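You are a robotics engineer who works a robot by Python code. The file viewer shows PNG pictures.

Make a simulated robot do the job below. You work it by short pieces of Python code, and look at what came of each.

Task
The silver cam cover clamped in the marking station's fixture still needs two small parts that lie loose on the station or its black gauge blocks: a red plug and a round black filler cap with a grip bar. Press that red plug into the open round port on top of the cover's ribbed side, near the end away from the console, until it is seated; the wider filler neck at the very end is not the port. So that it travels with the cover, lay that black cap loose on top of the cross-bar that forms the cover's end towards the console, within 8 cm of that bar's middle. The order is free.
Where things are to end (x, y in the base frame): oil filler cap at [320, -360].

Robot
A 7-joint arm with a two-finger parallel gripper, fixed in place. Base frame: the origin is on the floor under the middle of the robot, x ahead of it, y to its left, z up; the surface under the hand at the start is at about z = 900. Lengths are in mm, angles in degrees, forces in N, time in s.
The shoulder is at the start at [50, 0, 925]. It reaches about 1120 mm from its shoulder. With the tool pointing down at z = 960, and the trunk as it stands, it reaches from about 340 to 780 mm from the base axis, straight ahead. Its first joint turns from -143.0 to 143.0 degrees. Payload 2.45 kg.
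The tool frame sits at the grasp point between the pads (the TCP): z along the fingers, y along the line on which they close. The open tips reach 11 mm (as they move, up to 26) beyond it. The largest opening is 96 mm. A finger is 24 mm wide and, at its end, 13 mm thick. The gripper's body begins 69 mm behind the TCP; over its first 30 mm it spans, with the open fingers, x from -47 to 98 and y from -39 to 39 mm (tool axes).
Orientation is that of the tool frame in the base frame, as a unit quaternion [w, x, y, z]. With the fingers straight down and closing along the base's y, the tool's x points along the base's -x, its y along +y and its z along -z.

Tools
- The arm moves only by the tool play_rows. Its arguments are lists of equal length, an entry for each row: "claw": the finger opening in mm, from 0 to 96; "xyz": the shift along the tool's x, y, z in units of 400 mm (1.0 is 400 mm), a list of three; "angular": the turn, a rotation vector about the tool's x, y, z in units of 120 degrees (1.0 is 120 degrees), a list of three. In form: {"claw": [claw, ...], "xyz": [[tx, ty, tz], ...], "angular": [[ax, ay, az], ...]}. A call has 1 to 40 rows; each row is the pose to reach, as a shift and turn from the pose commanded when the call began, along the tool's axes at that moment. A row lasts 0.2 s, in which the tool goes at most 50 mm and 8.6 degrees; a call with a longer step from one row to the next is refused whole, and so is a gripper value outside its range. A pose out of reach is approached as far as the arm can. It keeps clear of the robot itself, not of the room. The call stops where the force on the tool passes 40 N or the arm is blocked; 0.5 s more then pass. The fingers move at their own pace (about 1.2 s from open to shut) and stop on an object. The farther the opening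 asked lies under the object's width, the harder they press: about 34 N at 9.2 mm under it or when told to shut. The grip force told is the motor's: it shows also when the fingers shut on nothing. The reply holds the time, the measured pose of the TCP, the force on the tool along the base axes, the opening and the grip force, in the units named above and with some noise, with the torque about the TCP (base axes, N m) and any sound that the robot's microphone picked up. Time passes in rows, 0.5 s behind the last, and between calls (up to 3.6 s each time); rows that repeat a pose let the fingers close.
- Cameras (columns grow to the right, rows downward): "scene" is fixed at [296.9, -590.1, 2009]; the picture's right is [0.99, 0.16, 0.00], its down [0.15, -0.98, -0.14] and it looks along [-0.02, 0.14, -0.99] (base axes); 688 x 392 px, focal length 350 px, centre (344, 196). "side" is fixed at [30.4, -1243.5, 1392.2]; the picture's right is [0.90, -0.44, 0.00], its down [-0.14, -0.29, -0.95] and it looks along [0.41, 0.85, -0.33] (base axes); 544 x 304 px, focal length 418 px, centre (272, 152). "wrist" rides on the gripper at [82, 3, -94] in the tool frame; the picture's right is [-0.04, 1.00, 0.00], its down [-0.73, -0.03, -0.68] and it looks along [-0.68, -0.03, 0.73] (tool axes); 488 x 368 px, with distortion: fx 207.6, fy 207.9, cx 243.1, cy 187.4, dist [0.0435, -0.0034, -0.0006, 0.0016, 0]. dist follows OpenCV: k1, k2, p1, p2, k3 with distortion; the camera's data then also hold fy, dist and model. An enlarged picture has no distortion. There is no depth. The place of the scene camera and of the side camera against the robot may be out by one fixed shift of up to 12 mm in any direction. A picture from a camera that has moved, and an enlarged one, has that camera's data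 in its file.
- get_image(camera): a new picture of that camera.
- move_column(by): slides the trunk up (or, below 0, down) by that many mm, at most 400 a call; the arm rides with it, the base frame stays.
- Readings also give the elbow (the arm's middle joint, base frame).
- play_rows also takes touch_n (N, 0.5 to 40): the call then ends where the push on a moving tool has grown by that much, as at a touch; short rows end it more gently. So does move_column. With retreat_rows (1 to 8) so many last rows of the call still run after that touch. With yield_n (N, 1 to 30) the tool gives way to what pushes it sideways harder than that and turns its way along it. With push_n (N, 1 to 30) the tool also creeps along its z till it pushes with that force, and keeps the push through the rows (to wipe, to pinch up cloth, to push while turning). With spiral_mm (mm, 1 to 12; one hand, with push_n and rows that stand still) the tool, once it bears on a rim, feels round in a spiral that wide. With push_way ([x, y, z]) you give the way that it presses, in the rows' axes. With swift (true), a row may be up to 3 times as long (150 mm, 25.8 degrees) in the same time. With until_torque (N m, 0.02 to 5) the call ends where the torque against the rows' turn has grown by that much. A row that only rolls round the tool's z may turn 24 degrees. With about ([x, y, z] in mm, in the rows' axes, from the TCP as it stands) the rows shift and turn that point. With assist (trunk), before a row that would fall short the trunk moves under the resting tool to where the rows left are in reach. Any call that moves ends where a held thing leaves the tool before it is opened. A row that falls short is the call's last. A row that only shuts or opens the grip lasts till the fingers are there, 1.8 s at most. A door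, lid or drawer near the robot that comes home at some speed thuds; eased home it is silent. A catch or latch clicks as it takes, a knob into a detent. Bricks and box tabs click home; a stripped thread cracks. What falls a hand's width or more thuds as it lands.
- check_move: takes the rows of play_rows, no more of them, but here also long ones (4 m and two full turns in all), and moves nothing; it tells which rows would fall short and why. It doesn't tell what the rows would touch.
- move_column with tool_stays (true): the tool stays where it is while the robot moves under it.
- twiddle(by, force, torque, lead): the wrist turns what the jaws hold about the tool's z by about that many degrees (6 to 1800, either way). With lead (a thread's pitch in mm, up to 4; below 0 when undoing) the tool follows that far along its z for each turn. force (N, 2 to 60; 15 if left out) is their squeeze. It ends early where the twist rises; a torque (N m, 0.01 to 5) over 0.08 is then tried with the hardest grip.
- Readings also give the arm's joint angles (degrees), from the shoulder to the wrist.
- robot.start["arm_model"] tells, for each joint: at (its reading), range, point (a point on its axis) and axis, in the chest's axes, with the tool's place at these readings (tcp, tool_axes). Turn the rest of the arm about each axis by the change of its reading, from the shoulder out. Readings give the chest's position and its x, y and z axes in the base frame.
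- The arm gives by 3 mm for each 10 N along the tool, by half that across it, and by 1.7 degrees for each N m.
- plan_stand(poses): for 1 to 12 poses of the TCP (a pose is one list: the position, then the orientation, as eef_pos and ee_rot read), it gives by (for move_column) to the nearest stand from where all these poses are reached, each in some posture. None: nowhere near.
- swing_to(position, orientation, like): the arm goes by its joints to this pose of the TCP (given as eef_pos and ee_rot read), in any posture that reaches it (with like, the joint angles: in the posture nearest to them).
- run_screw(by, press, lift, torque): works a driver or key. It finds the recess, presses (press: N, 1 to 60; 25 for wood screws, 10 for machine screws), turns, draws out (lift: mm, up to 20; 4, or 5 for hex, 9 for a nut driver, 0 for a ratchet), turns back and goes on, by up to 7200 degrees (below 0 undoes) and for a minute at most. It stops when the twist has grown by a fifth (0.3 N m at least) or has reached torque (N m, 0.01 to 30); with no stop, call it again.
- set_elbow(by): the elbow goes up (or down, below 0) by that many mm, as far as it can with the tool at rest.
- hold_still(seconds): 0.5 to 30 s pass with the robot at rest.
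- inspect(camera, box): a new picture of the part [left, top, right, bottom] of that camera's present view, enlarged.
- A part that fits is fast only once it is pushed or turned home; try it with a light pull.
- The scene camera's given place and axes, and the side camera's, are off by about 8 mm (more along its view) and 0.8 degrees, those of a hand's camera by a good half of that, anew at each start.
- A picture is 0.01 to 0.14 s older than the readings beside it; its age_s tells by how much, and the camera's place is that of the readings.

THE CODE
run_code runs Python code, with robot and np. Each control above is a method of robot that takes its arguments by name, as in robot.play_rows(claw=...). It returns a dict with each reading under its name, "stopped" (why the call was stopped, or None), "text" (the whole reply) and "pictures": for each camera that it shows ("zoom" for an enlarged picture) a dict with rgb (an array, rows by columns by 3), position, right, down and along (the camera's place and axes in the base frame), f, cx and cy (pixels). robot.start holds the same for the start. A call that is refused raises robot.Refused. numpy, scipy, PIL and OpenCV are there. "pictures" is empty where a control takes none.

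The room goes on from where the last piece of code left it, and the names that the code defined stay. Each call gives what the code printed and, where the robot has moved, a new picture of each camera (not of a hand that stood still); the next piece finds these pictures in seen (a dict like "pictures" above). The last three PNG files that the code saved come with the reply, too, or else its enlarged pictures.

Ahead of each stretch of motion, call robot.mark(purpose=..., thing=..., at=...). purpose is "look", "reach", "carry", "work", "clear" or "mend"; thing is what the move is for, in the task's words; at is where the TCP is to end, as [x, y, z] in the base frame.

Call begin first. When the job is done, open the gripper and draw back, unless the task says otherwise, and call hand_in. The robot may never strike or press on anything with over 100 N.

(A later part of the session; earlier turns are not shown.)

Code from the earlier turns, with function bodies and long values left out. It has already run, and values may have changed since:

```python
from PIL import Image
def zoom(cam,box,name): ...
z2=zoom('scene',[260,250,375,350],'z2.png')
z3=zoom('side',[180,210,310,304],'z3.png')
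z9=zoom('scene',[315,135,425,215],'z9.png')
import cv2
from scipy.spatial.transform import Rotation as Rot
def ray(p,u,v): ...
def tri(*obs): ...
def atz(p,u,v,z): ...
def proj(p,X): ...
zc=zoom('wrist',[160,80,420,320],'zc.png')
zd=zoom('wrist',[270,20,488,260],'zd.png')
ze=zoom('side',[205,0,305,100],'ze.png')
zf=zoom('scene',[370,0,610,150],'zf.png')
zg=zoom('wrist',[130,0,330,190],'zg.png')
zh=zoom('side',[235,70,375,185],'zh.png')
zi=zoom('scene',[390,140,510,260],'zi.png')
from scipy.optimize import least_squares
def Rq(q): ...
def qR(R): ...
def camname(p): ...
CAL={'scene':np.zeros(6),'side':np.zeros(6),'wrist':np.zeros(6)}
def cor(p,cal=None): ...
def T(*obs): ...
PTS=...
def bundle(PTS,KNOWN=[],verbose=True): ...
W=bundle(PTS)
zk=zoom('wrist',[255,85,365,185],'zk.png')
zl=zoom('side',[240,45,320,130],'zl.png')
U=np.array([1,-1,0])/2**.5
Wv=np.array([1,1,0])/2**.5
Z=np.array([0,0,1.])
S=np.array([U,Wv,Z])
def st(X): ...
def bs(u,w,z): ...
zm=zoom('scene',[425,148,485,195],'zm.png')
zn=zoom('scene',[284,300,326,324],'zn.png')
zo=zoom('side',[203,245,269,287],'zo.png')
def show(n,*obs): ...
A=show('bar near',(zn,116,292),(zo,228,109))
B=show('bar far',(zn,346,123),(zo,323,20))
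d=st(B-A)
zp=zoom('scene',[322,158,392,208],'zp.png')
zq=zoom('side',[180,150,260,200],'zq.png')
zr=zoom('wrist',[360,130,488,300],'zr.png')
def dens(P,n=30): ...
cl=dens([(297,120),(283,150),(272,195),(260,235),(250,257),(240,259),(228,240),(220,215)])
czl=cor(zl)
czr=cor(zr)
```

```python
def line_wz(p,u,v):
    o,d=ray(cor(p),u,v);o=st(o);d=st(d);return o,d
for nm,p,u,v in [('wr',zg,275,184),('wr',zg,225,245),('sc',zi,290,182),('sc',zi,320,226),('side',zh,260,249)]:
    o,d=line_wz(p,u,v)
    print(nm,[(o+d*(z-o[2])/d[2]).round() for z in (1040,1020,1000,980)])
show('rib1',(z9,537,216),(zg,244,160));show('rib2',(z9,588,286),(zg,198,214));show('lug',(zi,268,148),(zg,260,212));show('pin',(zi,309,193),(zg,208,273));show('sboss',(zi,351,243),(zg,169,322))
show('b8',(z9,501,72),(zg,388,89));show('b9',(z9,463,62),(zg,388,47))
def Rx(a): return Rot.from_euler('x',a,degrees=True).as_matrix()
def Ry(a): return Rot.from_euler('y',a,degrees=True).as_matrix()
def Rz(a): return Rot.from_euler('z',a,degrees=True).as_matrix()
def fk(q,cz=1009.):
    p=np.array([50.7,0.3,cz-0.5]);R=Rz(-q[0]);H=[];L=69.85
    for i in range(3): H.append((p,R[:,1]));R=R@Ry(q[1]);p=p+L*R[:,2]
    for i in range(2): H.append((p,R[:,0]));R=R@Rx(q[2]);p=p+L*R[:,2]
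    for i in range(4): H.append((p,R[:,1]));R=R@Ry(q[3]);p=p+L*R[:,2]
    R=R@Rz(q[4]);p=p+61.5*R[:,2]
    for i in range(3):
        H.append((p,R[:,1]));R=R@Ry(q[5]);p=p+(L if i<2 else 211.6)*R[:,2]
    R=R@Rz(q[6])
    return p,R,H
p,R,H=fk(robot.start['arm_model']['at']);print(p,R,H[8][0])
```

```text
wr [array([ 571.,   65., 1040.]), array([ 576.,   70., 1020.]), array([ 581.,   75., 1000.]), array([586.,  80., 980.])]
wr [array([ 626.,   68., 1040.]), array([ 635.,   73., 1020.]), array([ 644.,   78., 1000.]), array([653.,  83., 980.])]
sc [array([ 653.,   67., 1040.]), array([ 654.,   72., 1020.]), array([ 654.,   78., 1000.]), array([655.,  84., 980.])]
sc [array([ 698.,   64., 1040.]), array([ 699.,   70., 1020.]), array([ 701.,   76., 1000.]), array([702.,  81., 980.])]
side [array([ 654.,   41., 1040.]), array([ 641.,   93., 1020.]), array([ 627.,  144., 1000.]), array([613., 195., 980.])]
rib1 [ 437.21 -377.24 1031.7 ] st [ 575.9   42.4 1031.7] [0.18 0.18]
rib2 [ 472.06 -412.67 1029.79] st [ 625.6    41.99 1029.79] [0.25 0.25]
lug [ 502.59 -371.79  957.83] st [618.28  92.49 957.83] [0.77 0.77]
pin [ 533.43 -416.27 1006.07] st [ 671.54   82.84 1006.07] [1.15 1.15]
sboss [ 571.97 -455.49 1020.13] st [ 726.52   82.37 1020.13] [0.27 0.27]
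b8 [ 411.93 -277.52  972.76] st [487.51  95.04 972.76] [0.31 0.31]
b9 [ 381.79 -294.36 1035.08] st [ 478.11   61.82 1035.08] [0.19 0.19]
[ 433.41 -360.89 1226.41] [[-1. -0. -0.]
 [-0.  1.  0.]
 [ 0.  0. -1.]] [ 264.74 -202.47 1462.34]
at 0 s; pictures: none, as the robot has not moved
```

```python
LO=np.array([-141,-24,-36,-17,-164,-39,-172.]);HI=np.array([141,37,36,37,164,39,172.])
def ik(P,R,q0,cz=1009.,reg=0.01):
    wq=np.array([1,3,2,4,1,3,1.])
    def f(q):
        p,Rr,_=fk(q,cz)
        return np.concatenate([p-P,np.degrees(Rot.from_matrix(Rr@R.T).as_rotvec())*3,reg*wq*(q-q0)])
    s=least_squares(f,np.clip(q0,LO+.01,HI-.01),bounds=(LO,HI))
    return s.x,np.linalg.norm(s.fun[:6])
def sbox(P,lo,hi):
    lo=np.array(lo,float);hi=np.array(hi,float);d=np.abs(P-(lo+hi)/2)-(hi-lo)/2
    return np.linalg.norm(np.maximum(d,0),axis=1)+np.minimum(d.max(1),0)
def scap(P,pts,r):
    out=np.full(len(P),1e9);pts=np.array(pts,float)
    for a,b in zip(pts[:-1],pts[1:]):
        t=np.clip((P-a)@(b-a)/((b-a)@(b-a)),0,1);out=np.minimum(out,np.linalg.norm(P-a-t[:,None]*(b-a),axis=1))
    return out-r
OBS={
'hood':lambda P:sbox(P,(618,155,1124),(772,330,1290)),
'laser':lambda P:sbox(P,(622,125,1285),(752,600,1520)),
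'plate':lambda P:sbox(P,(600,150,1280),(630,600,1400)),
'bracket':lambda P:sbox(P,(490,190,1265),(622,370,1330)),
'elbow':lambda P:scap(P,[(695,160,1222),(697,120,1222),(715,88,1224),(762,72,1230),(800,66,1228),(900,40,1150)],31),
'conn':lambda P:scap(P,[(620,189,1220),(578,189,1219)],9),
'cable':lambda P:scap(P,[(572,189,1217),(558,203,1191),(543,222,1152),(520,268,1116),(502,299,1090),(480,340,1069)],4),
'column':lambda P:sbox(P,(465,365,900),(720,600,1400)),
'pipe':lambda P:scap(P,[(510,30,989),(930,30,989)],48),
'sboss':lambda P:scap(P,[(726,82,960),(726,82,1010)],18),
'pin':lambda P:scap(P,[(671,70,1006),(671,83,1006)],4),
'coverend':lambda P:np.minimum(sbox(P,(465,-170,950),(540,72,1046)),sbox(P,(475,60,950),(500,105,975))),
'ribbed':lambda P:sbox(P,(465,-170,950),(930,-70,1046)),
'neck':lambda P:sbox(P,(920,-96,950),(968,-48,1070)),
'stop':lambda P:np.minimum(sbox(P,(555,176,900),(627,194,964)),sbox(P,(555,176,900),(622,217,950))),
'bumper':lambda P:scap(P,[(610,150,950),(610,176,950)],9),
'rail':lambda P:sbox(P,(641,205,900),(664,600,930)),
'rail2':lambda P:sbox(P,(501,205,900),(524,600,930)),
'table':lambda P:P[:,2]-903,
}
def boxpts(lo,hi,s=6):
    g=[np.linspace(l,h,max(2,int((h-l)/s)+1)) for l,h in zip(lo,hi)]
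    P=np.stack(np.meshgrid(*g),-1).reshape(-1,3)
    return P[np.any((P==np.array(lo))|(P==np.array(hi)),1)]
def cyl(a,b,r,s=10):
    a=np.array(a,float);b=np.array(b,float);d=b-a;n=d/np.linalg.norm(d)
    e=np.cross(n,[0.3,0.5,0.81]);e/=np.linalg.norm(e);f=np.cross(n,e)
    th=np.linspace(0,2*np.pi,24,endpoint=False);ring=np.outer(np.cos(th),e)+np.outer(np.sin(th),f)
    return np.concatenate([a+t*d+r*ring for t in np.linspace(0,1,int(np.linalg.norm(d)/s)+2)]+[a+r*.5*ring,b+r*.5*ring])
def grip_pts(o,tip=25):
    G={}
    f=np.concatenate([boxpts((-12,o/2,tip-45),(12,o/2+13,tip),4),boxpts((-16,o/2,tip-62),(16,o/2+24,tip-42)),boxpts((-16,5,-69),(16,max(38,o/2+20),tip-62))])
    G['finger']=np.concatenate([f,f*[1,-1,1]])
    G['body']=np.concatenate([boxpts((-33,-39,-125),(33,39,-69)),boxpts((-47,-22,-122),(-33,22,-78))])
    G['flange']=cyl((0,0,-125),(0,0,-211),36)
    G['cam']=np.concatenate([boxpts((70,-20,-128),(113,26,-84)),boxpts((33,-8,-140),(95,8,-108))])
    return G
def clear(q,o,cz=1009.,n=4,skip=()):
    p,R,H=fk(q,cz);G={k:v@R.T+p for k,v in grip_pts(o).items()}
    for i in range(7,12):
        c,a=H[i];G['h%d'%i]=cyl(c-50*a,c+50*a,34)
        if i<11: G['l%d'%i]=cyl(c,H[i+1][0],42)
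    out=[]
    for k,P in G.items():
        P=P@S.T
        for m,f in OBS.items():
            if (k,m) in skip: continue
            out.append((round(float(f(P).min())),k,m))
    return sorted(out)[:n]
def frame(zs,xs):
    z=S.T@np.array(zs,float);z/=np.linalg.norm(z);x=S.T@np.array(xs,float);x-=z*(x@z);x/=np.linalg.norm(x)
    return np.array([x,np.cross(z,x),z]).T
sn=lambda a:np.sin(np.radians(a));cs=lambda a:np.cos(np.radians(a))
q0=np.array(robot.start['arm_model']['at'])
PL=W['plugdisc']
for name,angs,mk,q7 in [('A camup',(22,26,30,34,38),lambda a:frame((0,sn(a),-cs(a)),(0,1,0)),80),('A camdown',(20,26),lambda a:frame((0,sn(a),-cs(a)),(0,-1,0)),-80),('B camup',(30,35,40,45,50,55),lambda a:frame((sn(a),0,-cs(a)),(1,0,0)),-160)]:
    for a in angs:
        R=mk(a);P=PL+Z*(2+12*sn(a))-R[:,2]*25+ (R[:,2]*[1,1,0]/sn(a))*4
        qq=q0.copy();qq[6]=q7;qq[0]=32
        q,e=ik(P,R,qq);print(name,a,q.round(),round(e,1),clear(q,30,n=6))
```

```text
A camup 22 [31. 18.  8. 13. 13. 25. 87.] 0.0 [(-18, 'h10', 'elbow'), (-14, 'l10', 'elbow'), (-9, 'h11', 'hood'), (-5, 'h11', 'elbow'), (2, 'flange', 'hood'), (4, 'finger', 'rail')]
A camup 26 [31. 18. 10. 13. 15. 25. 84.] 0.0 [(-16, 'h10', 'elbow'), (-3, 'l10', 'elbow'), (-2, 'h11', 'elbow'), (4, 'cam', 'hood'), (5, 'finger', 'rail'), (5, 'h11', 'hood')]
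A camup 30 [31. 18. 11. 13. 18. 25. 81.] 0.0 [(-6, 'h10', 'elbow'), (3, 'cam', 'hood'), (6, 'h11', 'elbow'), (7, 'finger', 'rail'), (8, 'body', 'pin'), (8, 'body', 'sboss')]
A camup 34 [31. 18. 12. 13. 21. 25. 78.] 0.0 [(1, 'body', 'pin'), (1, 'body', 'sboss'), (2, 'cam', 'hood'), (5, 'h10', 'elbow'), (8, 'finger', 'rail'), (9, 'body', 'pipe')]
A camup 38 [31. 19. 14. 13. 23. 26. 75.] 0.0 [(-6, 'body', 'sboss'), (-1, 'body', 'pipe'), (0, 'body', 'pin'), (2, 'cam', 'hood'), (9, 'finger', 'rail'), (10, 'flange', 'pipe')]
A camdown 20 [ 30.  18.   8.  13.  11.  25. -91.] 0.0 [(-28, 'cam', 'pipe'), (-19, 'l10', 'elbow'), (-17, 'h10', 'elbow'), (-15, 'h11', 'hood'), (-7, 'h11', 'elbow'), (-3, 'flange', 'hood')]
A camdown 26 [ 30.  18.  10.  13.  15.  25. -96.] 0.0 [(-39, 'cam', 'pipe'), (-16, 'h10', 'elbow'), (-3, 'l10', 'elbow'), (-2, 'h11', 'elbow'), (-1, 'cam', 'pin'), (5, 'finger', 'rail')]
B camup 30 [  33.   12.   -6.   24.   -3.    7. -155.] 0.0 [(-5, 'l8', 'bracket'), (-5, 'l9', 'bracket'), (-3, 'h11', 'cable'), (-2, 'l10', 'cable'), (-1, 'h9', 'bracket'), (2, 'h10', 'cable')]
B camup 35 [  34.   11.   -9.   25.   -0.    4. -154.] 0.0 [(-1, 'h11', 'cable'), (-1, 'l10', 'cable'), (2, 'cam', 'hood'), (3, 'finger', 'rail'), (6, 'l8', 'bracket'), (6, 'l9', 'bracket')]
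B camup 40 [  34.   11.  -11.   27.    4.    1. -154.] 0.0 [(0, 'h11', 'cable'), (2, 'cam', 'hood'), (3, 'finger', 'rail'), (3, 'l10', 'cable'), (6, 'finger', 'stop'), (17, 'body', 'stop')]
B camup 45 [  33.   11.  -14.   28.    9.   -2. -153.] 0.0 [(2, 'cam', 'hood'), (2, 'finger', 'stop'), (3, 'finger', 'rail'), (9, 'body', 'stop'), (14, 'finger', 'bumper'), (15, 'h11', 'cable')]
B camup 50 [  32.   11.  -16.   29.   13.   -5. -153.] 0.0 [(-2, 'finger', 'stop'), (0, 'body', 'stop'), (3, 'finger', 'rail'), (5, 'cam', 'hood'), (9, 'finger', 'bumper'), (20, 'body', 'bumper')]
B camup 55 [  31.   11.  -18.   31.   18.   -8. -152.] 0.0 [(-8, 'body', 'stop'), (-6, 'finger', 'stop'), (2, 'finger', 'rail'), (3, 'finger', 'bumper'), (9, 'cam', 'hood'), (18, 'body', 'bumper')]
at 0 s; pictures: none, as the robot has not moved
```

```python
CMD={'P':np.array(robot.start['eef_pos'],float),'R':Rq(robot.start['ee_rot']),'o':96.}
LAST={'r':robot.start}
def rows_for(poses):
    P0,R0=CMD['P'],CMD['R']
    return dict(claw=[float(o) for _,_,o in poses],
      xyz=[(R0.T@(P-P0)/400).tolist() for P,_,_ in poses],
      angular=[(np.degrees(Rot.from_matrix(R0.T@R).as_rotvec())/120).tolist() for _,R,_ in poses])
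def path(wps,v=40,wv=7,blend=25,nmin=2):
    """flowing rows through waypoints (P,R,opening), corners rounded, eased at both ends"""
    P0,R0=CMD['P'],CMD['R']
    K=np.array([np.concatenate([P,np.degrees(Rot.from_matrix(R0.T@R).as_rotvec()),[o]]) for P,R,o in [(P0,R0,CMD['o'])]+list(wps)])
    m=lambda d:np.maximum(np.linalg.norm(d[...,:3],axis=-1),np.linalg.norm(d[...,3:6],axis=-1)*v/wv)
    D=[K[0]]
    for i in range(1,len(K)-1):
        la,lb=m(K[i]-K[i-1]),m(K[i+1]-K[i]);b=blend[i-1] if np.ndim(blend) else blend
        a=K[i]+(K[i-1]-K[i])*min(b/la,.5);c=K[i]+(K[i+1]-K[i])*min(b/lb,.5)
        D+= [(1-t)**2*a+2*t*(1-t)*K[i]+t*t*c for t in np.linspace(0,1,12)]
    D=np.array(D+[K[-1]]);s=np.concatenate([[0],np.cumsum(m(np.diff(D,axis=0))+1e-9)])
    n=nmin
    while True:
        w=np.minimum(1,np.minimum(np.arange(1,n+1),np.arange(n,0,-1))/3.)
        if w.sum()*v>=s[-1]: break
        n+=1
    ss=np.cumsum(w)/w.sum()*s[-1]
    X=np.array([np.interp(ss,s,D[:,j]) for j in range(7)]).T
    return [(x[:3],R0@Rot.from_rotvec(np.radians(x[3:6])).as_matrix(),float(np.clip(x[6],0,96))) for x in X]
def report(r):
    P=np.array(r['eef_pos']);R=Rq(r['ee_rot'])
    print('stopped',r['stopped'],'| pos',P,'st',st(P),'| err',P-CMD['P'],np.degrees(Rot.from_matrix(R@CMD['R'].T).as_rotvec()))
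    print(r['text'])
def play(poses,**kw):
    r=robot.play_rows(**rows_for(poses),**kw);LAST['r']=r
    if r['stopped'] is None: CMD.update(P=poses[-1][0].copy(),R=poses[-1][1].copy(),o=poses[-1][2])
    else: CMD.update(P=np.array(r['eef_pos'],float),R=Rq(r['ee_rot']),o=poses[-1][2])
    report(r);return r
ncap=bs(0,sn(9.2),cs(9.2))
Rcap=frame((0,-sn(9.2),-cs(9.2)),(0,-1,0))
Pcap=W['capdisc']+ncap*29
pre=Pcap+ncap*55
rows=path([(pre+ncap*60+Wv*40,Rcap,44),(pre,Rcap,40)],blend=70)
print(len(rows),robot.check_move(**rows_for(rows))['text'])
q=q0.copy()
for P,R,o in rows:
    q,e=ik(P,R,q);print(st(P).round(),q.round(),round(e,1),clear(q,o,n=2))
```

```text
15 would fall short: row 4, 5, 6, 7, 8, 9, 10, 11, 12, 13, 14, 15 (row 4: joint 6 at its end (1 is at the shoulder); short by 14.0 mm and 2.0 degrees; no clear posture reaches the last pose from here; it does with the tool turned by [-21.0, -21.0, 5.0] degrees about the base axes; with assist the robot looks for a place from which the rows are in reach)
[ 565.   39. 1226.] [ 43.  10.   1.   9.  -2.  38. -46.] 0.0 [(42, 'h11', 'laser'), (54, 'body', 'laser')]
[ 573.   15. 1225.] [ 44.  11.   1.   8.  -3.  38. -51.] 0.0 [(60, 'h11', 'laser'), (68, 'body', 'laser')]
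[ 584.  -21. 1222.] [ 47.  12.   2.   7.  -5.  39. -59.] 0.0 [(92, 'h11', 'laser'), (95, 'body', 'laser')]
[ 596.  -57. 1220.] [ 53.  13.   0.   6.  -3.  39. -66.] 2.7 [(122, 'h10', 'laser'), (123, 'h11', 'laser')]
[ 608.  -93. 1217.] [ 55.  14.   0.   5.  -4.  39. -74.] 6.5 [(141, 'finger', 'ribbed'), (143, 'body', 'elbow')]
[ 619. -130. 1215.] [ 58.  15.   0.   4.  -5.  39. -81.] 10.7 [(136, 'finger', 'ribbed'), (140, 'finger', 'coverend')]
[ 631. -166. 1212.] [ 60.  16.   0.   3.  -7.  39. -88.] 15.4 [(131, 'finger', 'ribbed'), (139, 'finger', 'coverend')]
[ 642. -202. 1210.] [ 63.  17.   0.   1.  -7.  39. -95.] 20.7 [(126, 'finger', 'ribbed'), (139, 'finger', 'coverend')]
[ 654. -238. 1207.] [  65.   18.    0.   -0.   -8.   39. -102.] 26.9 [(130, 'finger', 'ribbed'), (148, 'finger', 'coverend')]
[ 666. -274. 1205.] [  68.   20.   -0.   -2.   -9.   39. -109.] 34.0 [(145, 'finger', 'ribbed'), (165, 'finger', 'coverend')]
[ 677. -310. 1201.] [  70.   21.   -0.   -4.   -9.   39. -116.] 41.9 [(166, 'finger', 'ribbed'), (188, 'finger', 'coverend')]
[ 686. -346. 1191.] [  73.   22.   -1.   -5.   -9.   39. -121.] 48.9 [(188, 'finger', 'ribbed'), (201, 'h7', 'coverend')]
[ 690. -376. 1170.] [  75.   23.   -1.   -5.   -9.   37. -124.] 51.2 [(186, 'h7', 'coverend'), (186, 'h7', 'ribbed')]
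[ 690. -393. 1150.] [  76.   24.   -1.   -5.   -9.   37. -125.] 50.3 [(175, 'h7', 'coverend'), (175, 'h7', 'ribbed')]
[ 690. -401. 1141.] [  76.   24.   -1.   -5.   -9.   37. -125.] 50.0 [(169, 'h7', 'coverend'), (169, 'h7', 'ribbed')]
at 0 s; pictures: scene, wrist, side
```

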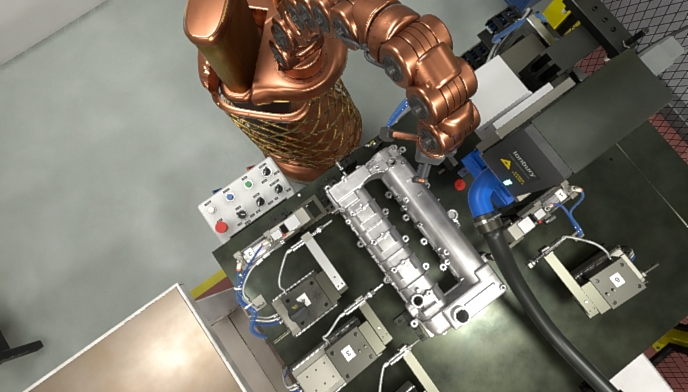

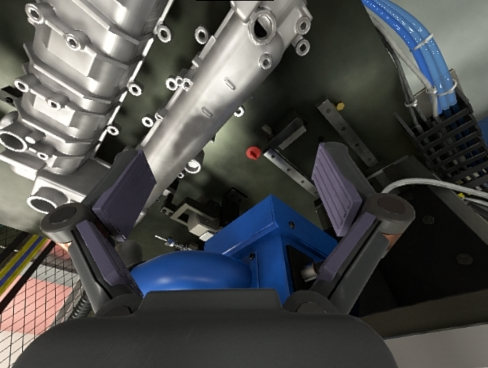

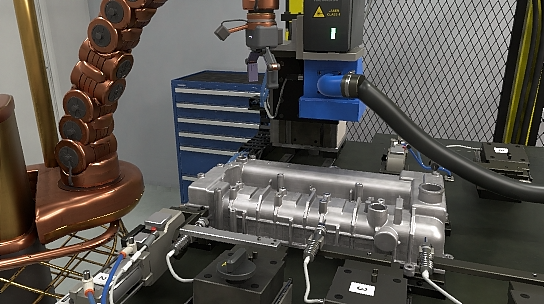

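```python
barc=W['capdisc']
for cz in (1009,1060):
  for a in (20,25,30,35,40,45,50):
    R=frame((0,-sn(a),-cs(a)),(0,-1,0));b=a-9.2
    P=barc+ncap*(2+12*sn(b))-R[:,2]*25
    out=[]
    for Pp in (P,P+ncap*45,P-R[:,2]*55):
        q,e=ik(Pp,R,np.array([76,24,0,0,-9,30,-125.]),cz);out.append((q.round(),round(e,1)))
    print(cz,a,out)
for cz in (1009,1060):
  for a in (20,25,30,35,40):
    d=W['port']-[50,0,0];d[2]=0;d=st(d/np.linalg.norm(d))
    R=frame(d*sn(a)-Z*cs(a),-d)
    P=W['port']+Z*(3+2+12*sn(a))-R[:,2]*25
    print('port',cz,a,[(lambda q,e:(q.round(),round(e,1)))(*ik(P+Z*h,R,np.array([57,24,0,0,0,30,0.]),cz)) for h in (0,30,50)])
```

```text
1009 20 [(array([  73.,   26.,   -1.,   -5.,  -19.,   35., -125.]), np.float64(24.1)), (array([  73.,   25.,   -1.,   -5.,  -19.,   36., -126.]), np.float64(31.8)), (array([  72.,   24.,   -1.,   -5.,  -19.,   36., -125.]), np.float64(30.8))]
1009 25 [(array([  72.,   26.,   -1.,   -5.,  -23.,   35., -125.]), np.float64(17.0)), (array([  71.,   25.,   -2.,   -5.,  -24.,   35., -125.]), np.float64(24.6)), (array([  70.,   25.,   -2.,   -5.,  -24.,   36., -125.]), np.float64(22.3))]
1009 30 [(array([  70.,   26.,   -2.,   -5.,  -28.,   35., -124.]), np.float64(10.0)), (array([  70.,   25.,   -2.,   -5.,  -28.,   35., -125.]), np.float64(17.5)), (array([  68.,   25.,   -2.,   -5.,  -29.,   36., -124.]), np.float64(14.1))]
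1009 35 [(array([  69.,   26.,   -2.,   -5.,  -33.,   34., -123.]), np.float64(3.3)), (array([  68.,   25.,   -2.,   -5.,  -33.,   35., -124.]), np.float64(10.6)), (array([  67.,   25.,   -2.,   -5.,  -34.,   36., -123.]), np.float64(6.1))]
1009 40 [(array([  71.,   24.,   -4.,   -0.,  -35.,   31., -115.]), np.float64(0.0)), (array([  67.,   25.,   -2.,   -4.,  -38.,   34., -123.]), np.float64(3.9)), (array([  67.,   24.,   -4.,   -1.,  -37.,   33., -117.]), np.float64(0.0))]
1009 45 [(array([  75.,   23.,   -8.,    3.,  -37.,   29., -108.]), np.float64(0.0)), (array([  69.,   23.,   -5.,   -1.,  -40.,   32., -115.]), np.float64(0.0)), (array([  73.,   22.,   -8.,    2.,  -37.,   31., -108.]), np.float64(0.0))]
1009 50 [(array([  79.,   22.,  -11.,    4.,  -40.,   28., -102.]), np.float64(0.0)), (array([  75.,   22.,   -9.,    2.,  -41.,   30., -108.]), np.float64(0.0)), (array([  77.,   21.,  -12.,    4.,  -38.,   30., -102.]), np.float64(0.0))]
1060 20 [(array([  73.,   27.,   -1.,   -5.,  -18.,   35., -124.]), np.float64(14.9)), (array([  73.,   26.,   -1.,   -5.,  -19.,   36., -124.]), np.float64(21.1)), (array([  72.,   26.,   -1.,   -5.,  -19.,   36., -124.]), np.float64(19.8))]
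1060 25 [(array([  72.,   27.,   -1.,   -5.,  -23.,   35., -123.]), np.float64(8.0)), (array([  71.,   26.,   -1.,   -5.,  -23.,   35., -124.]), np.float64(14.1)), (array([  70.,   26.,   -2.,   -5.,  -24.,   36., -123.]), np.float64(11.5))]
1060 30 [(array([  70.,   27.,   -2.,   -5.,  -28.,   34., -122.]), np.float64(1.3)), (array([  70.,   26.,   -2.,   -5.,  -28.,   35., -123.]), np.float64(7.2)), (array([  68.,   26.,   -2.,   -5.,  -29.,   36., -122.]), np.float64(3.6))]
1060 35 [(array([  72.,   24.,   -3.,    1.,  -31.,   30., -114.]), np.float64(0.0)), (array([  68.,   26.,   -2.,   -5.,  -33.,   34., -122.]), np.float64(0.7)), (array([  70.,   23.,   -4.,    0.,  -31.,   32., -114.]), np.float64(0.0))]
1060 40 [(array([  75.,   23.,   -7.,    3.,  -33.,   28., -107.]), np.float64(0.0)), (array([  72.,   23.,   -5.,    1.,  -34.,   30., -112.]), np.float64(0.0)), (array([  74.,   22.,   -8.,    3.,  -32.,   30., -107.]), np.float64(0.0))]
1060 45 [(array([  79.,   23.,  -10.,    5.,  -36.,   27., -102.]), np.float64(0.0)), (array([  76.,   22.,   -9.,    3.,  -37.,   29., -106.]), np.float64(0.0)), (array([  77.,   21.,  -11.,    5.,  -34.,   29., -101.]), np.float64(0.0))]
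1060 50 [(array([ 82.,  22., -14.,   6., -39.,  27., -96.]), np.float64(0.0)), (array([  79.,   22.,  -12.,    5.,  -39.,   28., -101.]), np.float64(0.0)), (array([ 81.,  21., -15.,   6., -37.,  28., -96.]), np.float64(0.0))]
port 1009 20 [(array([57., 26.,  0., -5.,  0., 32., -0.]), np.float64(20.1)), (array([57., 25.,  0., -5.,  0., 32., -0.]), np.float64(26.0)), (array([57., 25.,  0., -5.,  0., 32., -0.]), np.float64(30.3))]
port 1009 25 [(array([57., 26.,  0., -5.,  0., 32., -0.]), np.float64(6.6)), (array([57., 25.,  0., -5.,  0., 32., -0.]), np.float64(12.6)), (array([57., 25.,  0., -5.,  0., 32., -0.]), np.float64(16.9))]
port 1009 30 [(array([57., 22.,  0.,  2., -0., 25., -0.]), np.float64(0.0)), (array([57., 24.,  0., -3.,  0., 29., -0.]), np.float64(0.0)), (array([57., 25.,  0., -5.,  0., 31., -0.]), np.float64(3.5))]
port 1009 35 [(array([57., 20.,  0.,  7., -0., 20., -0.]), np.float64(0.0)), (array([57., 20.,  0.,  5., -0., 22., -0.]), np.float64(0.0)), (array([57., 20.,  0.,  3., -0., 24., -0.]), np.float64(0.0))]
port 1009 40 [(array([57., 18.,  0., 10., -0., 15., -0.]), np.float64(0.0)), (array([57., 18.,  0.,  9., -0., 17., -0.]), np.float64(0.0)), (array([57., 18.,  0.,  8., -0., 18., -0.]), np.float64(0.0))]
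port 1060 20 [(array([57., 27.,  0., -5.,  0., 32., -0.]), np.float64(11.2)), (array([57., 27.,  0., -5.,  0., 32., -0.]), np.float64(16.2)), (array([57., 26.,  0., -5.,  0., 32., -0.]), np.float64(19.9))]
port 1060 25 [(array([57., 25.,  0., -1.,  0., 28., -0.]), np.float64(0.0)), (array([57., 27.,  0., -5.,  0., 32., -0.]), np.float64(2.7)), (array([57., 26.,  0., -5.,  0., 32., -0.]), np.float64(6.4))]
port 1060 30 [(array([57., 22.,  0.,  5., -0., 21., -0.]), np.float64(0.0)), (array([57., 22.,  0.,  3., -0., 24., -0.]), np.float64(0.0)), (array([57., 22.,  0.,  2., -0., 25., -0.]), np.float64(0.0))]
port 1060 35 [(array([57., 20.,  0.,  9., -0., 17., -0.]), np.float64(0.0)), (array([57., 20.,  0.,  8., -0., 18., -0.]), np.float64(0.0)), (array([57., 20.,  0.,  7., -0., 20., -0.]), np.float64(0.0))]
port 1060 40 [(array([57., 18.,  0., 12., -0., 12., -0.]), np.float64(0.0)), (array([57., 18.,  0., 11., -0., 14., -0.]), np.float64(0.0)), (array([57., 18.,  0., 10., -0., 15., -0.]), np.float64(0.0))]
at 0 s; pictures: none, as the robot has not moved
```

```python
def overlay(p,pts,name,col=(0,255,0),scale=1):
    im=np.ascontiguousarray(p['rgb']).copy();q=cor(p)
    if scale!=1: im=cv2.resize(im,None,fx=scale,fy=scale,interpolation=cv2.INTER_CUBIC)
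    for X in pts:
        u,v=(proj(q,X)+.5)*scale-.5
        if 0<=u<im.shape[1] and 0<=v<im.shape[0]: cv2.circle(im,(int(round(u)),int(round(v))),1 if scale>1 else 0,col,-1)
    Image.fromarray(im).save(name)
zs=zoom('side',[208,5,298,95],'tmp.png')
zt=zoom('scene',[372,20,492,190],'tmp.png')
zu=zoom('scene',[375,115,455,165],'tmp.png')
import os;os.remove('tmp.png')
def armpts(q,o,tip,cz=1009.):
    p,R,H=fk(q,cz);G=[v@R.T+p for k,v in grip_pts(o,tip).items()]
    for i in range(7,12):
        c,a=H[i];G.append(cyl(c-50*a,c+50*a,34,100))
    return np.concatenate(G)
pts=armpts(q0,96,11)
overlay(zs,pts,'zs.png');overlay(zt,pts[-5*96:],'zt.png',scale=2);overlay(zu,pts,'zu.png')
```

```text
tmp.png (304, 544, 3) {'position': array([   30.4, -1243.5,  1392.2]), 'right': array([ 0.9 , -0.44,  0.  ]), 'down': array([-0.14, -0.29, -0.95]), 'along': array([ 0.41,  0.85, -0.33]), 'f': 1410.6, 'cx': 336.2, 'cy': 496.5, 'age_s': 0.045}
tmp.png (392, 688, 3) {'position': array([ 296.9, -590.1, 2009. ]), 'right': array([0.99, 0.16, 0.  ]), 'down': array([ 0.15, -0.98, -0.14]), 'along': array([-0.02,  0.14, -0.99]), 'f': 806.6, 'cx': 141.1, 'cy': 405.8, 'age_s': 0.04}
tmp.png (392, 688, 3) {'position': array([ 296.9, -590.1, 2009. ]), 'right': array([0.99, 0.16, 0.  ]), 'down': array([ 0.15, -0.98, -0.14]), 'along': array([-0.02,  0.14, -0.99]), 'f': 2742.4, 'cx': -212.6, 'cy': 635.0, 'age_s': 0.04}
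at 0 s; pictures: zs.png, zt.png, zu.png
```

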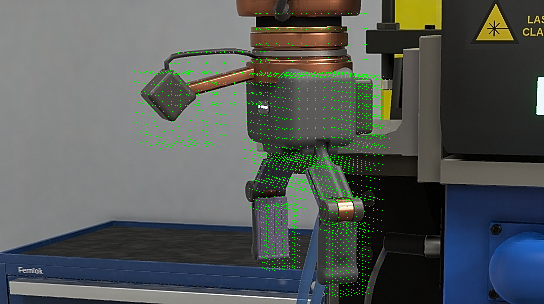

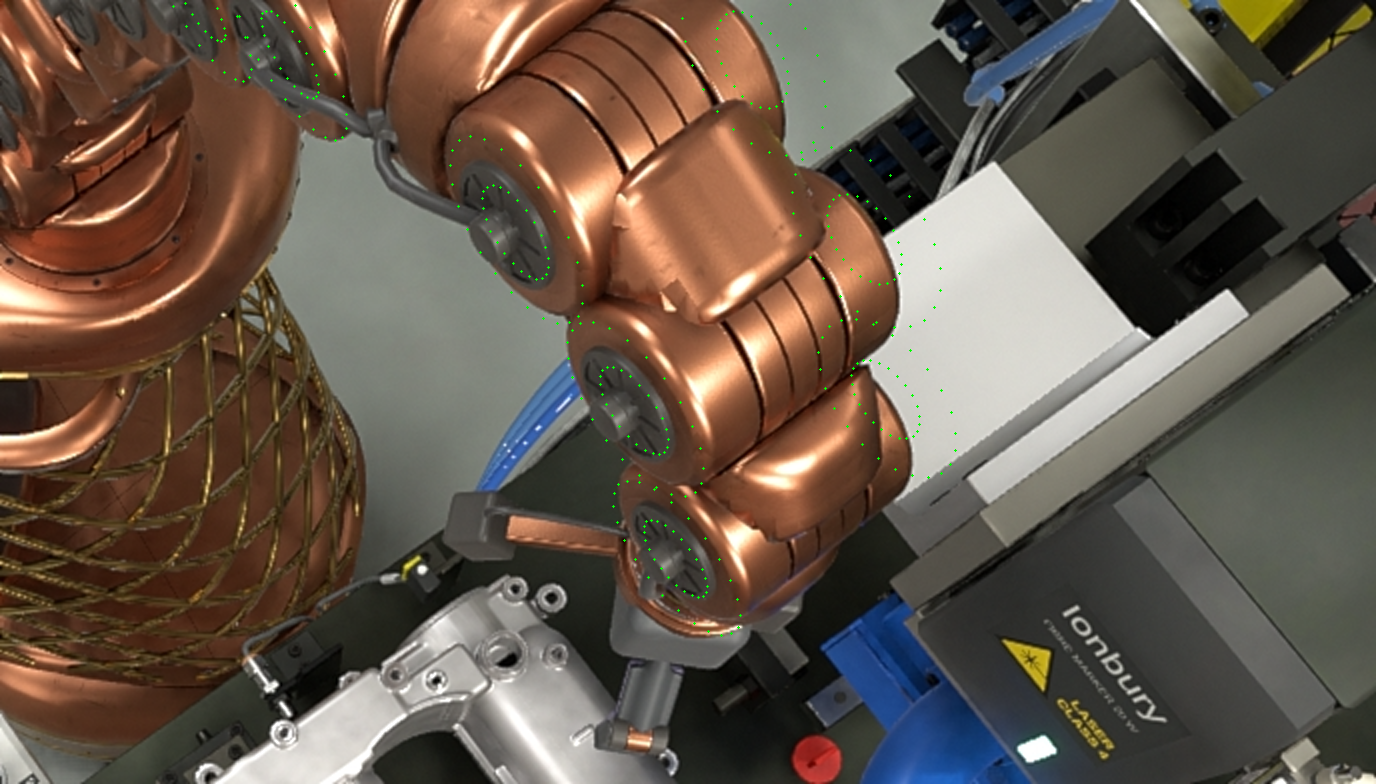

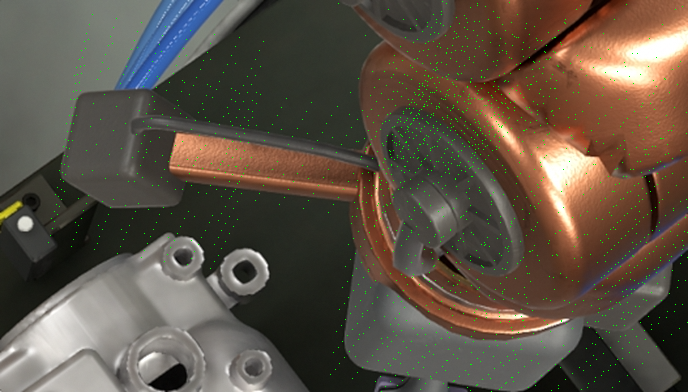

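```python
f1=zoom('wrist',[80,135,190,250],'f1.png')
f2=zoom('wrist',[285,130,395,245],'f2.png')
f3=zoom('side',[235,45,291,93],'f3.png')
P0=np.array(robot.start['eef_pos']);R0=Rq(robot.start['ee_rot'])
for nm,p,pts in [('f1',f1,[(12,-48,11),(-12,-48,11),(12,-48,-26),(-12,-48,-26)]),('f2',f2,[(12,48,11),(-12,48,11),(12,48,-26),(-12,48,-26)]),('f3',f3,[(12,48,11),(-12,48,11),(12,-48,11),(-12,-61,11)])]:
    print(nm,[proj(cor(p),P0+R0@np.array(x)).round(1) for x in pts])
```

```text
f1.png (372, 488, 3) {'position': array([ 350.3, -356.4, 1320.7]), 'right': array([ 0.04,  1.  , -0.  ]), 'down': array([ 0.73, -0.03,  0.68]), 'along': array([ 0.68, -0.03, -0.73]), 'f': 676.9, 'cx': 590.6, 'cy': 169.6, 'age_s': 0.045}
f2.png (372, 488, 3) {'position': array([ 350.3, -356.4, 1320.7]), 'right': array([ 0.04,  1.  , -0.  ]), 'down': array([ 0.73, -0.03,  0.68]), 'along': array([ 0.68, -0.03, -0.73]), 'f': 676.9, 'cx': -65.6, 'cy': 185.6, 'age_s': 0.045}
f3.png (304, 544, 3) {'position': array([   30.4, -1243.5,  1392.2]), 'right': array([ 0.9 , -0.44,  0.  ]), 'down': array([-0.14, -0.29, -0.95]), 'along': array([ 0.41,  0.85, -0.33]), 'f': 2644.9, 'cx': 329.0, 'cy': 677.7, 'age_s': 0.045}
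f1 [array([325.6,  67.8]), array([360.8, 163.7]), array([251.5, 213.1]), array([305.6, 311.1])]
f2 [array([193.9,  66.5]), array([168.2, 166.5]), array([267.2, 211.3]), array([224.5, 314.4])]
f3 [array([200.9, 251.4]), array([258.2, 246.7]), array([308.1, 294.2]), array([385.8, 294.9])]
at 0 s; pictures: f1.png, f2.png, f3.png
```

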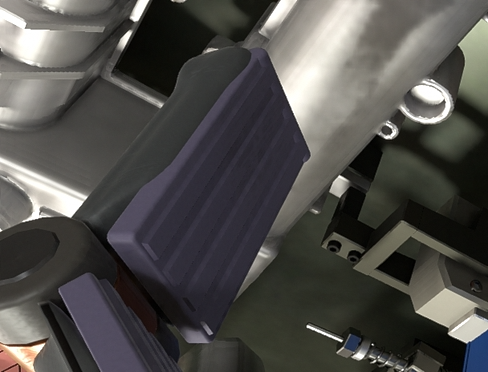

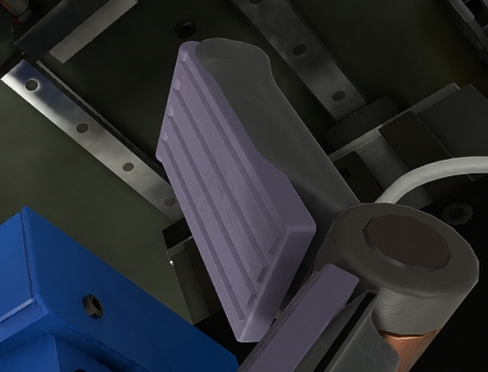

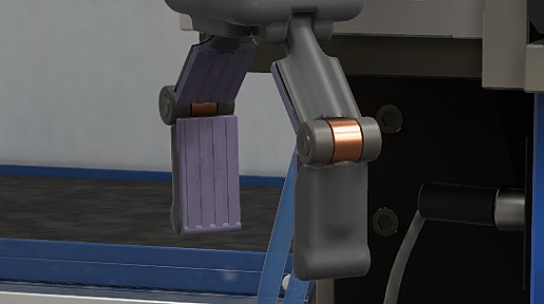

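```python
import inspect as _i
tp=lambda x:P0+R0@np.array(x,float)
KNOWN=[(tp((12,-48,11)),f1,266,47,.5),(tp((-12,-48,11)),f1,312,159,.5),(tp((12,48,11)),f2,181,42,.5),(tp((-12,48,11)),f2,155,158,.5),
       (tp((12,48,11)),f3,182,235,.8),(tp((-12,48,11)),f3,242,230,.8)]
SIG={'scene':np.array([7,7,14,.6,.6,.6]),'side':np.array([7,7,14,.6,.6,.6]),'wrist':np.array([5,5,10,.4,.4,.4])}
def bundle(PTS,KNOWN=[],verbose=True):
    names=list(PTS)
    X0=np.concatenate([T(*PTS[n])[0] for n in names])
    def res(x):
        cal={'scene':x[:6],'side':x[6:12],'wrist':x[12:18]}
        r=[cal[k]/SIG[k] for k in cal];cache={}
        def one(p,u,v,X,s=0.6):
            if id(p) not in cache: cache[id(p)]=cor(p,cal)
            q=cache[id(p)];dep=(X-q['position'])@q['along']
            return (proj(q,X)-[u,v])*dep/q['f']/s
        for i,n in enumerate(names):
            X=x[18+3*i:21+3*i]
            for p,u,v in PTS[n]: r.append(one(p,u,v,X))
        for X,p,u,v,s in KNOWN: r.append(one(p,u,v,np.array(X),s))
        return np.concatenate(r)
    s=least_squares(res,np.concatenate([CAL['scene'],CAL['side'],CAL['wrist'],X0]),loss='soft_l1',f_scale=2)
    CAL.update({'scene':s.x[:6],'side':s.x[6:12],'wrist':s.x[12:18]})
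    C=np.linalg.inv(s.jac.T@s.jac);sd=np.sqrt(np.diag(C))
    print(CAL,sd[:18])
    for i,n in enumerate(names):
        if verbose is True or n in verbose: print(n,s.x[18+3*i:21+3*i],'st',st(s.x[18+3*i:21+3*i]),'sd',sd[18+3*i:21+3*i],'res',T(*PTS[n])[1])
    return {n:s.x[18+3*i:21+3*i] for i,n in enumerate(names)}
PTS.update({'barnear':[(zn,116,292),(zo,228,109)],'barfar':[(zn,346,123),(zo,323,20)],'stop':[(zm,305,194),(zk,89,216)],'rib1':[(z9,537,216),(zg,244,160)],'rib2':[(z9,588,286),(zg,198,214)],
 'b8':[(z9,501,72),(zg,388,89)],'b9':[(z9,463,62),(zg,388,47)],'scr3':[(zl,275,125),(zr,429,279)],'conn':[(zl,353,118),(zr,92,315)]})
Wold=dict(W)
W=bundle(PTS,KNOWN)
for X,p,u,v,s in KNOWN: print(proj(cor(p),X)-[u,v])
for n in ('plugdisc','hoodLF','port2','railhole'): print(n,st(W[n]-Wold[n]))
```

```text
{'scene': array([-2.52,  1.17,  2.73,  0.35, -0.15, -0.23]), 'side': array([-0.5 ,  3.4 ,  1.68, -0.21, -0.05,  0.13]), 'wrist': array([ 6.36,  2.72, 11.71,  0.11, -0.28,  0.06])} [4.9  4.45 6.9  0.27 0.29 0.23 4.11 4.77 8.01 0.27 0.23 0.3  0.72 0.72
 0.59 0.3  0.27 0.21]
port [ 511.59 -700.82 1036.68] st [ 857.31 -133.81 1036.68] sd [2.14 3.01 2.55] res [0.42 0.42]
neck [ 625.2  -717.61 1060.2 ] st [ 949.51  -65.34 1060.2 ] sd [2.72 3.2  2.69] res [0.39 0.39]
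plugdisc [ 624.97 -339.25  910.24] st [681.81 202.04 910.24] sd [3.1  1.77 5.48] res [0.11 0.11]
fin [ 624.96 -339.11  929.33] st [681.7  202.13 929.33] sd [3.   1.69 5.06] res [0.05 0.05]
capdisc [ 200.26 -778.46 1049.6 ] st [ 692.06 -408.85 1049.6 ] sd [2.65 3.7  2.83] res [0.14 0.14]
b1 [ 262.82 -404.11 1038.02] st [ 471.59  -99.91 1038.02] sd [1.62 1.36 2.14] res [0.15 0.15]
b2 [ 271.61 -490.12 1034.65] st [ 538.63 -154.51 1034.65] sd [1.68 1.66 2.2 ] res [0.12 0.12]
b3 [ 302.12 -496.07 1032.97] st [ 564.41 -137.15 1032.97] sd [1.55 1.65 2.16] res [0.01 0.01]
b4 [ 325.74 -472.55 1032.61] st [ 564.47 -103.81 1032.61] sd [1.42 1.5  2.1 ] res [0.18 0.18]
b5 [ 324.94 -356.56 1033.54] st [ 481.89  -22.36 1033.54] sd [1.29 1.23 2.07] res [0.31 0.31]
port2 [ 389.36 -332.62 1033.3 ] st [ 510.52   40.12 1033.3 ] sd [1.04 0.96 1.99] res [0.28 0.18 0.15]
b7 [ 421.26 -326.78 1030.96] st [ 528.94   66.8  1030.96] sd [1.07 0.99 2.01] res [0.25 0.39 0.17]
railhole [ 633.61 -294.93  916.74] st [656.57 239.48 916.74] sd [3.21 2.06 5.51] res [0.01 0.01]
hoodLF [ 558.08 -321.84 1115.16] st [ 622.19  167.05 1115.16] sd [1.59 0.98 1.55] res [0.04 0.11 0.11]
blk1 [ 269.96 -752.72 1019.7 ] st [ 723.14 -341.36 1019.7 ] sd [2.33 3.46 2.78] res [0.26 0.26]
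blk2 [ 165.52 -757.73 1032.1 ] st [ 652.83 -418.76 1032.1 ] sd [2.81 3.6  2.9 ] res [0.08 0.08]
blk3 [ 280.32 -676.97 1018.79] st [ 676.91 -280.47 1018.79] sd [2.09 2.89 2.59] res [0.25 0.25]
barnear [ 186.78 -791.84 1072.08] st [ 691.99 -427.84 1072.08] sd [2.73 3.8  2.83] res [0.18 0.18]
barfar [ 217.89 -761.34 1064.97] st [ 692.42 -384.28 1064.97] sd [2.5  3.54 2.72] res [0.03 0.03]
stop [ 578.6  -311.47  950.67] st [629.37 188.89 950.67] sd [2.55 1.7  4.82] res [0.04 0.04]
rib1 [ 446.37 -371.87 1021.84] st [ 578.58   52.67 1021.84] sd [1.36 0.95 3.66] res [0.13 0.13]
rib2 [ 481.51 -407.78 1019.81] st [ 628.83   52.14 1019.81] sd [1.53 1.02 3.27] res [0.13 0.13]
b8 [ 421.27 -270.68  961.39] st [489.29 106.48 961.39] sd [ 2.03  3.36 11.65] res [0.07 0.07]
b9 [ 390.5  -288.26 1026.52] st [ 479.96   72.3  1026.52] sd [ 1.54  2.97 11.19] res [0.09 0.09]
scr3 [ 625.5   -81.61 1171.74] st [ 500.    384.59 1171.74] sd [3.22 4.22 2.09] res [0.11 0.11]
conn [ 579.9  -295.01 1211.7 ] st [ 618.65  201.45 1211.7 ] sd [1.77 1.09 1.1 ] res [0.11 0.11]
[-0.36  2.28]
[-0.79 -3.68]
[0.86 3.32]
[ 0.77 -1.65]
[ 1.59 -0.02]
[-0.94  0.18]
plugdisc [  4.51  12.4  -12.7 ]
hoodLF [ 3.62 11.55 -9.33]
port2 [ 1.96 10.3  -9.56]
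railhole [  4.38  13.22 -13.08]
at 0 s; pictures: none, as the robot has not moved
```

```python
X=show('camhousing',(ze,172,101),(zu,124,148));camc=R0.T@(X-P0);print(camc)
OBS0=dict(OBS)
SH={k:np.array([3.6,11.5,-9.5]) for k in OBS0}
for k in ('stop','bumper','rail','rail2','table'): SH[k]=np.array([4.2,12.5,-12.5])
for k in ('pipe','sboss','pin','coverend','ribbed','neck'): SH[k]=np.array([2.5,10,-9.5])
OBS={k:(lambda P,k=k:OBS0[k](P-SH[k])) for k in OBS0}
Rc=np.array([[-0.04,1,0],[-0.73,-0.03,-0.68],[-0.68,-0.03,0.73]]).T
from functools import lru_cache
@lru_cache(None)
def grip_pts(o,tip=25):
    G={}
    f=np.concatenate([boxpts((-12,o/2,tip-45),(12,o/2+13,tip),4),boxpts((-16,o/2,tip-62),(16,o/2+22,tip-44)),boxpts((-12,5,-69),(12,max(30,o/2+20),tip-62))])
    G['finger']=np.concatenate([f,f*[1,-1,1]])
    G['body']=np.concatenate([boxpts((-33,-39,-125),(33,39,-69),8),boxpts((-47,-22,-122),(-33,22,-78),8)])
    G['flange']=cyl((0,0,-125),(0,0,-211),35)
    G['cam']=np.concatenate([boxpts((-16,-15,-15),(16,15,15))@Rc.T+camc,cyl(camc,(33,0,-125),8)])
    return G
PL=W['plugdisc']
def plugR(phi,psi,rho=0):
    d=np.array([cs(psi),sn(psi),0])
    return frame(d*sn(phi)-Z*cs(phi),-d)@Rz(rho)
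def plugP(R,PL,h=3,off=0):
    d=R[:,2]*[1,1,0];d/=np.linalg.norm(d)
    return PL+Z*h+d*off-R@np.array([12,0,25])
for phi in (28,32,36,40):
  for psi in (0,8,14,20,26):
    R=plugR(phi,psi);P=plugP(R,PL)
    q,e=ik(P,R,np.array([35,12,0,22,0,10,0.]));print(phi,psi,q.round(),round(e,1),clear(q,30,n=6))
```

```text
camhousing [ 341.68 -357.69 1334.21] st [ 494.53  -11.32 1334.21] [0.2 0.2]
[  91.22    2.71 -107.21]
28 0 [34. 13. -8. 22.  2.  8. 22.] 0.0 [(-10, 'l8', 'bracket'), (-7, 'l9', 'bracket'), (-5, 'h11', 'hood'), (-5, 'h9', 'bracket'), (-4, 'flange', 'hood'), (-2, 'h10', 'cable')]
28 8 [32. 13. -4. 22.  2.  8.  9.] 0.0 [(-6, 'h9', 'bracket'), (-4, 'flange', 'hood'), (-2, 'h10', 'cable'), (-2, 'h11', 'hood'), (-2, 'l8', 'bracket'), (-1, 'h11', 'cable')]
28 14 [31. 13. -0. 23.  1.  7.  0.] 0.0 [(-8, 'h9', 'bracket'), (-4, 'flange', 'hood'), (-1, 'h10', 'cable'), (0, 'h11', 'hood'), (0, 'l10', 'cable'), (1, 'h11', 'cable')]
28 20 [29. 13.  3. 23. -0.  8. -9.] 0.0 [(-6, 'flange', 'hood'), (0, 'h10', 'cable'), (0, 'l10', 'hood'), (1, 'h11', 'hood'), (2, 'finger', 'rail'), (4, 'h10', 'conn')]
28 26 [ 28.  13.   6.  22.  -1.   8. -18.] 0.0 [(-6, 'flange', 'hood'), (-2, 'h11', 'hood'), (-1, 'l10', 'hood'), (0, 'finger', 'rail'), (1, 'h10', 'conn'), (3, 'h10', 'cable')]
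32 0 [ 35.  13. -10.  23.   5.   6.  22.] 0.0 [(-2, 'l8', 'bracket'), (-1, 'h11', 'cable'), (0, 'h9', 'bracket'), (0, 'l10', 'cable'), (1, 'h10', 'cable'), (1, 'l9', 'bracket')]
32 8 [33. 13. -5. 24.  3.  5.  9.] 0.0 [(-1, 'l10', 'cable'), (0, 'h11', 'cable'), (3, 'h10', 'cable'), (3, 'h9', 'bracket'), (5, 'l8', 'bracket'), (5, 'l9', 'bracket')]
32 14 [31. 13. -0. 24.  1.  5.  0.] 0.0 [(3, 'h10', 'cable'), (3, 'h11', 'cable'), (3, 'h9', 'bracket'), (4, 'finger', 'rail'), (7, 'flange', 'hood'), (10, 'l10', 'cable')]
32 20 [29. 13.  4. 24. -2.  5. -9.] 0.0 [(2, 'finger', 'rail'), (4, 'flange', 'hood'), (7, 'h10', 'cable'), (13, 'h11', 'cable'), (14, 'h11', 'hood'), (14, 'h9', 'bracket')]
32 26 [ 27.  13.   8.  24.  -4.   5. -18.] 0.0 [(-1, 'finger', 'rail'), (3, 'flange', 'hood'), (12, 'h11', 'hood'), (13, 'finger', 'stop'), (13, 'l10', 'hood'), (16, 'h10', 'cable')]
36 0 [ 35.  12. -12.  25.  10.   3.  21.] 0.0 [(-2, 'h11', 'cable'), (-2, 'l10', 'cable'), (9, 'cam', 'stop'), (9, 'finger', 'rail'), (9, 'l8', 'bracket'), (10, 'l9', 'bracket')]
36 8 [32. 12. -5. 25.  6.  2.  8.] 0.0 [(0, 'h11', 'cable'), (5, 'finger', 'rail'), (7, 'l10', 'cable'), (8, 'cam', 'stop'), (14, 'finger', 'stop'), (14, 'h10', 'cable')]
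36 14 [31. 12. -0. 26.  1.  2.  0.] 0.0 [(3, 'finger', 'rail'), (7, 'h11', 'cable'), (9, 'cam', 'stop'), (13, 'finger', 'stop'), (16, 'h10', 'cable'), (16, 'h9', 'bracket')]
36 20 [29. 12.  5. 25. -5.  2. -8.] 0.0 [(2, 'finger', 'rail'), (11, 'finger', 'stop'), (15, 'cam', 'stop'), (18, 'flange', 'hood'), (19, 'h11', 'cable'), (22, 'h10', 'cable')]
36 26 [ 27.  12.  10.  25.  -8.   3. -17.] 0.0 [(-1, 'finger', 'rail'), (9, 'finger', 'stop'), (17, 'flange', 'hood'), (23, 'finger', 'table'), (25, 'body', 'stop'), (25, 'h11', 'hood')]
40 0 [ 35.  12. -13.  26.  15.   1.  19.] 0.0 [(-3, 'h11', 'cable'), (1, 'l10', 'cable'), (8, 'finger', 'rail'), (9, 'cam', 'stop'), (10, 'finger', 'stop'), (20, 'body', 'stop')]
40 8 [32. 12. -6. 27.  8. -1.  7.] 0.0 [(5, 'finger', 'rail'), (6, 'h11', 'cable'), (9, 'cam', 'stop'), (10, 'finger', 'stop'), (16, 'l10', 'cable'), (20, 'body', 'stop')]
40 14 [31. 12. -0. 27.  0. -1.  1.] 0.0 [(3, 'finger', 'rail'), (9, 'finger', 'stop'), (10, 'cam', 'stop'), (13, 'h11', 'cable'), (20, 'body', 'stop'), (23, 'finger', 'table')]
40 20 [29. 12.  5. 27. -7. -1. -6.] 0.0 [(2, 'finger', 'rail'), (7, 'finger', 'stop'), (16, 'cam', 'stop'), (20, 'body', 'stop'), (23, 'finger', 'table'), (24, 'finger', 'bumper')]
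40 26 [ 28.  12.  11.  26. -13.   0. -14.] 0.0 [(-1, 'finger', 'rail'), (6, 'finger', 'stop'), (20, 'body', 'stop'), (23, 'finger', 'bumper'), (23, 'finger', 'table'), (25, 'body', 'bumper')]
at 0 s; pictures: none, as the robot has not moved
```

```python
w0=robot.start['pictures']['wrist']
def wz_meet(a,b):
    (o1,d1),(o2,d2)=line_wz(*a),line_wz(*b)
    t=np.linalg.solve(np.array([d1[1:],-d2[1:]]).T,(o2-o1)[1:]);return o1+t[0]*d1,o2+t[1]*d2
print(wz_meet((ze,370,175),(w0,440,338)))
print([st(atz(cor(zf),*p,1285)) for p in [(367,145),(303,190),(455,240),(312,365)]])
im=cv2.resize(w0['rgb'][220:368,290:488],None,fx=4,fy=4,interpolation=cv2.INTER_CUBIC)
Image.fromarray((255*(im/255.)**.6).astype(np.uint8)).save('w0c.png')
for phi in (36,38,40):
  for psi,rho in ((14,0),(14,6),(14,-6),(16,8),(18,10)):
    R=plugR(phi,psi,rho);P=plugP(R,PL,4,2);y=st(R[:,1])
    q,e=ik(P,R,np.array([35,12,0,22,0,10,0.]));print(phi,psi,rho,'az',np.degrees(np.arctan2(-y[0],y[1])).round(1),'el',np.degrees(np.arcsin(y[2])).round(1),q.round(),clear(q,28,n=6))
```

```text
(array([ 504.99,  433.96, 1235.05]), array([ 579.76,  433.96, 1235.05]))
[array([ 485.7 ,  311.47, 1285.  ]), array([ 485.66,  242.14, 1285.  ]), array([ 594.25,  316.79, 1285.  ]), array([ 608.56,  152.59, 1285.  ])]
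36 14 0 az 14.0 el -0.0 [31. 12. -0. 25.  1.  2.  0.] [(6, 'finger', 'rail'), (6, 'h11', 'cable'), (8, 'cam', 'stop'), (14, 'h9', 'bracket'), (15, 'finger', 'stop'), (15, 'h10', 'cable')]
36 14 6 az 9.1 el 3.5 [31. 12. -1. 25.  3.  2.  4.] [(8, 'cam', 'stop'), (8, 'finger', 'rail'), (8, 'h11', 'cable'), (12, 'h9', 'bracket'), (14, 'h10', 'cable'), (16, 'finger', 'stop')]
36 14 -6 az 18.9 el -3.5 [30. 12. -0. 25. -2.  2. -3.] [(3, 'finger', 'rail'), (5, 'h11', 'cable'), (10, 'cam', 'stop'), (13, 'finger', 'stop'), (16, 'h10', 'cable'), (16, 'h9', 'bracket')]
36 16 8 az 9.5 el 4.7 [31. 12.  1. 25.  3.  2.  2.] [(9, 'cam', 'stop'), (9, 'finger', 'rail'), (11, 'h9', 'bracket'), (12, 'h11', 'cable'), (15, 'h10', 'cable'), (17, 'finger', 'stop')]
36 18 10 az 9.9 el 5.9 [30. 12.  3. 25.  2.  2.  1.] [(9, 'cam', 'stop'), (9, 'finger', 'rail'), (17, 'finger', 'stop'), (17, 'flange', 'hood'), (17, 'h10', 'cable'), (17, 'h11', 'cable')]
38 14 0 az 14.0 el 0.0 [31. 12. -0. 26.  0.  1.  0.] [(5, 'finger', 'rail'), (7, 'cam', 'stop'), (9, 'h11', 'cable'), (13, 'finger', 'stop'), (21, 'h10', 'cable'), (22, 'h9', 'bracket')]
38 14 6 az 9.3 el 3.7 [31. 12. -0. 26.  3.  1.  3.] [(7, 'cam', 'stop'), (8, 'finger', 'rail'), (10, 'h11', 'cable'), (14, 'finger', 'stop'), (19, 'h9', 'bracket'), (20, 'h10', 'cable')]
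38 14 -6 az 18.7 el -3.7 [31. 12. -0. 26. -2.  1. -3.] [(2, 'finger', 'rail'), (7, 'h11', 'cable'), (10, 'cam', 'stop'), (11, 'finger', 'stop'), (22, 'body', 'stop'), (22, 'finger', 'table')]
38 16 8 az 9.7 el 4.9 [30. 12.  1. 26.  2.  1.  2.] [(7, 'cam', 'stop'), (8, 'finger', 'rail'), (15, 'finger', 'stop'), (15, 'h11', 'cable'), (19, 'h9', 'bracket'), (21, 'finger', 'table')]
38 18 10 az 10.1 el 6.1 [30. 12.  3. 26.  1.  1.  1.] [(7, 'cam', 'stop'), (9, 'finger', 'rail'), (15, 'finger', 'stop'), (20, 'h11', 'cable'), (21, 'finger', 'table'), (23, 'flange', 'hood')]
40 14 0 az 14.0 el 0.0 [31. 12. -0. 27.  0. -1.  0.] [(5, 'finger', 'rail'), (8, 'cam', 'stop'), (11, 'finger', 'stop'), (13, 'h11', 'cable'), (21, 'body', 'stop'), (24, 'finger', 'table')]
40 14 6 az 9.4 el 3.9 [31. 12. -0. 27.  3. -1.  3.] [(8, 'cam', 'stop'), (8, 'finger', 'rail'), (12, 'finger', 'stop'), (14, 'h11', 'cable'), (22, 'body', 'stop'), (22, 'finger', 'table')]
40 14 -6 az 18.6 el -3.9 [31. 12. -1. 27. -2. -1. -2.] [(2, 'finger', 'rail'), (9, 'finger', 'stop'), (10, 'cam', 'stop'), (12, 'h11', 'cable'), (20, 'body', 'stop'), (22, 'finger', 'table')]
40 16 8 az 9.9 el 5.1 [30. 12.  2. 27.  2. -1.  2.] [(7, 'cam', 'stop'), (8, 'finger', 'rail'), (13, 'finger', 'stop'), (19, 'h11', 'cable'), (21, 'finger', 'table'), (22, 'body', 'stop')]
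40 18 10 az 10.3 el 6.4 [30. 12.  4. 27.  0. -1.  1.] [(7, 'cam', 'stop'), (8, 'finger', 'rail'), (13, 'finger', 'stop'), (21, 'finger', 'table'), (22, 'body', 'stop'), (24, 'body', 'bumper')]
at 0 s; pictures: w0c.png
```

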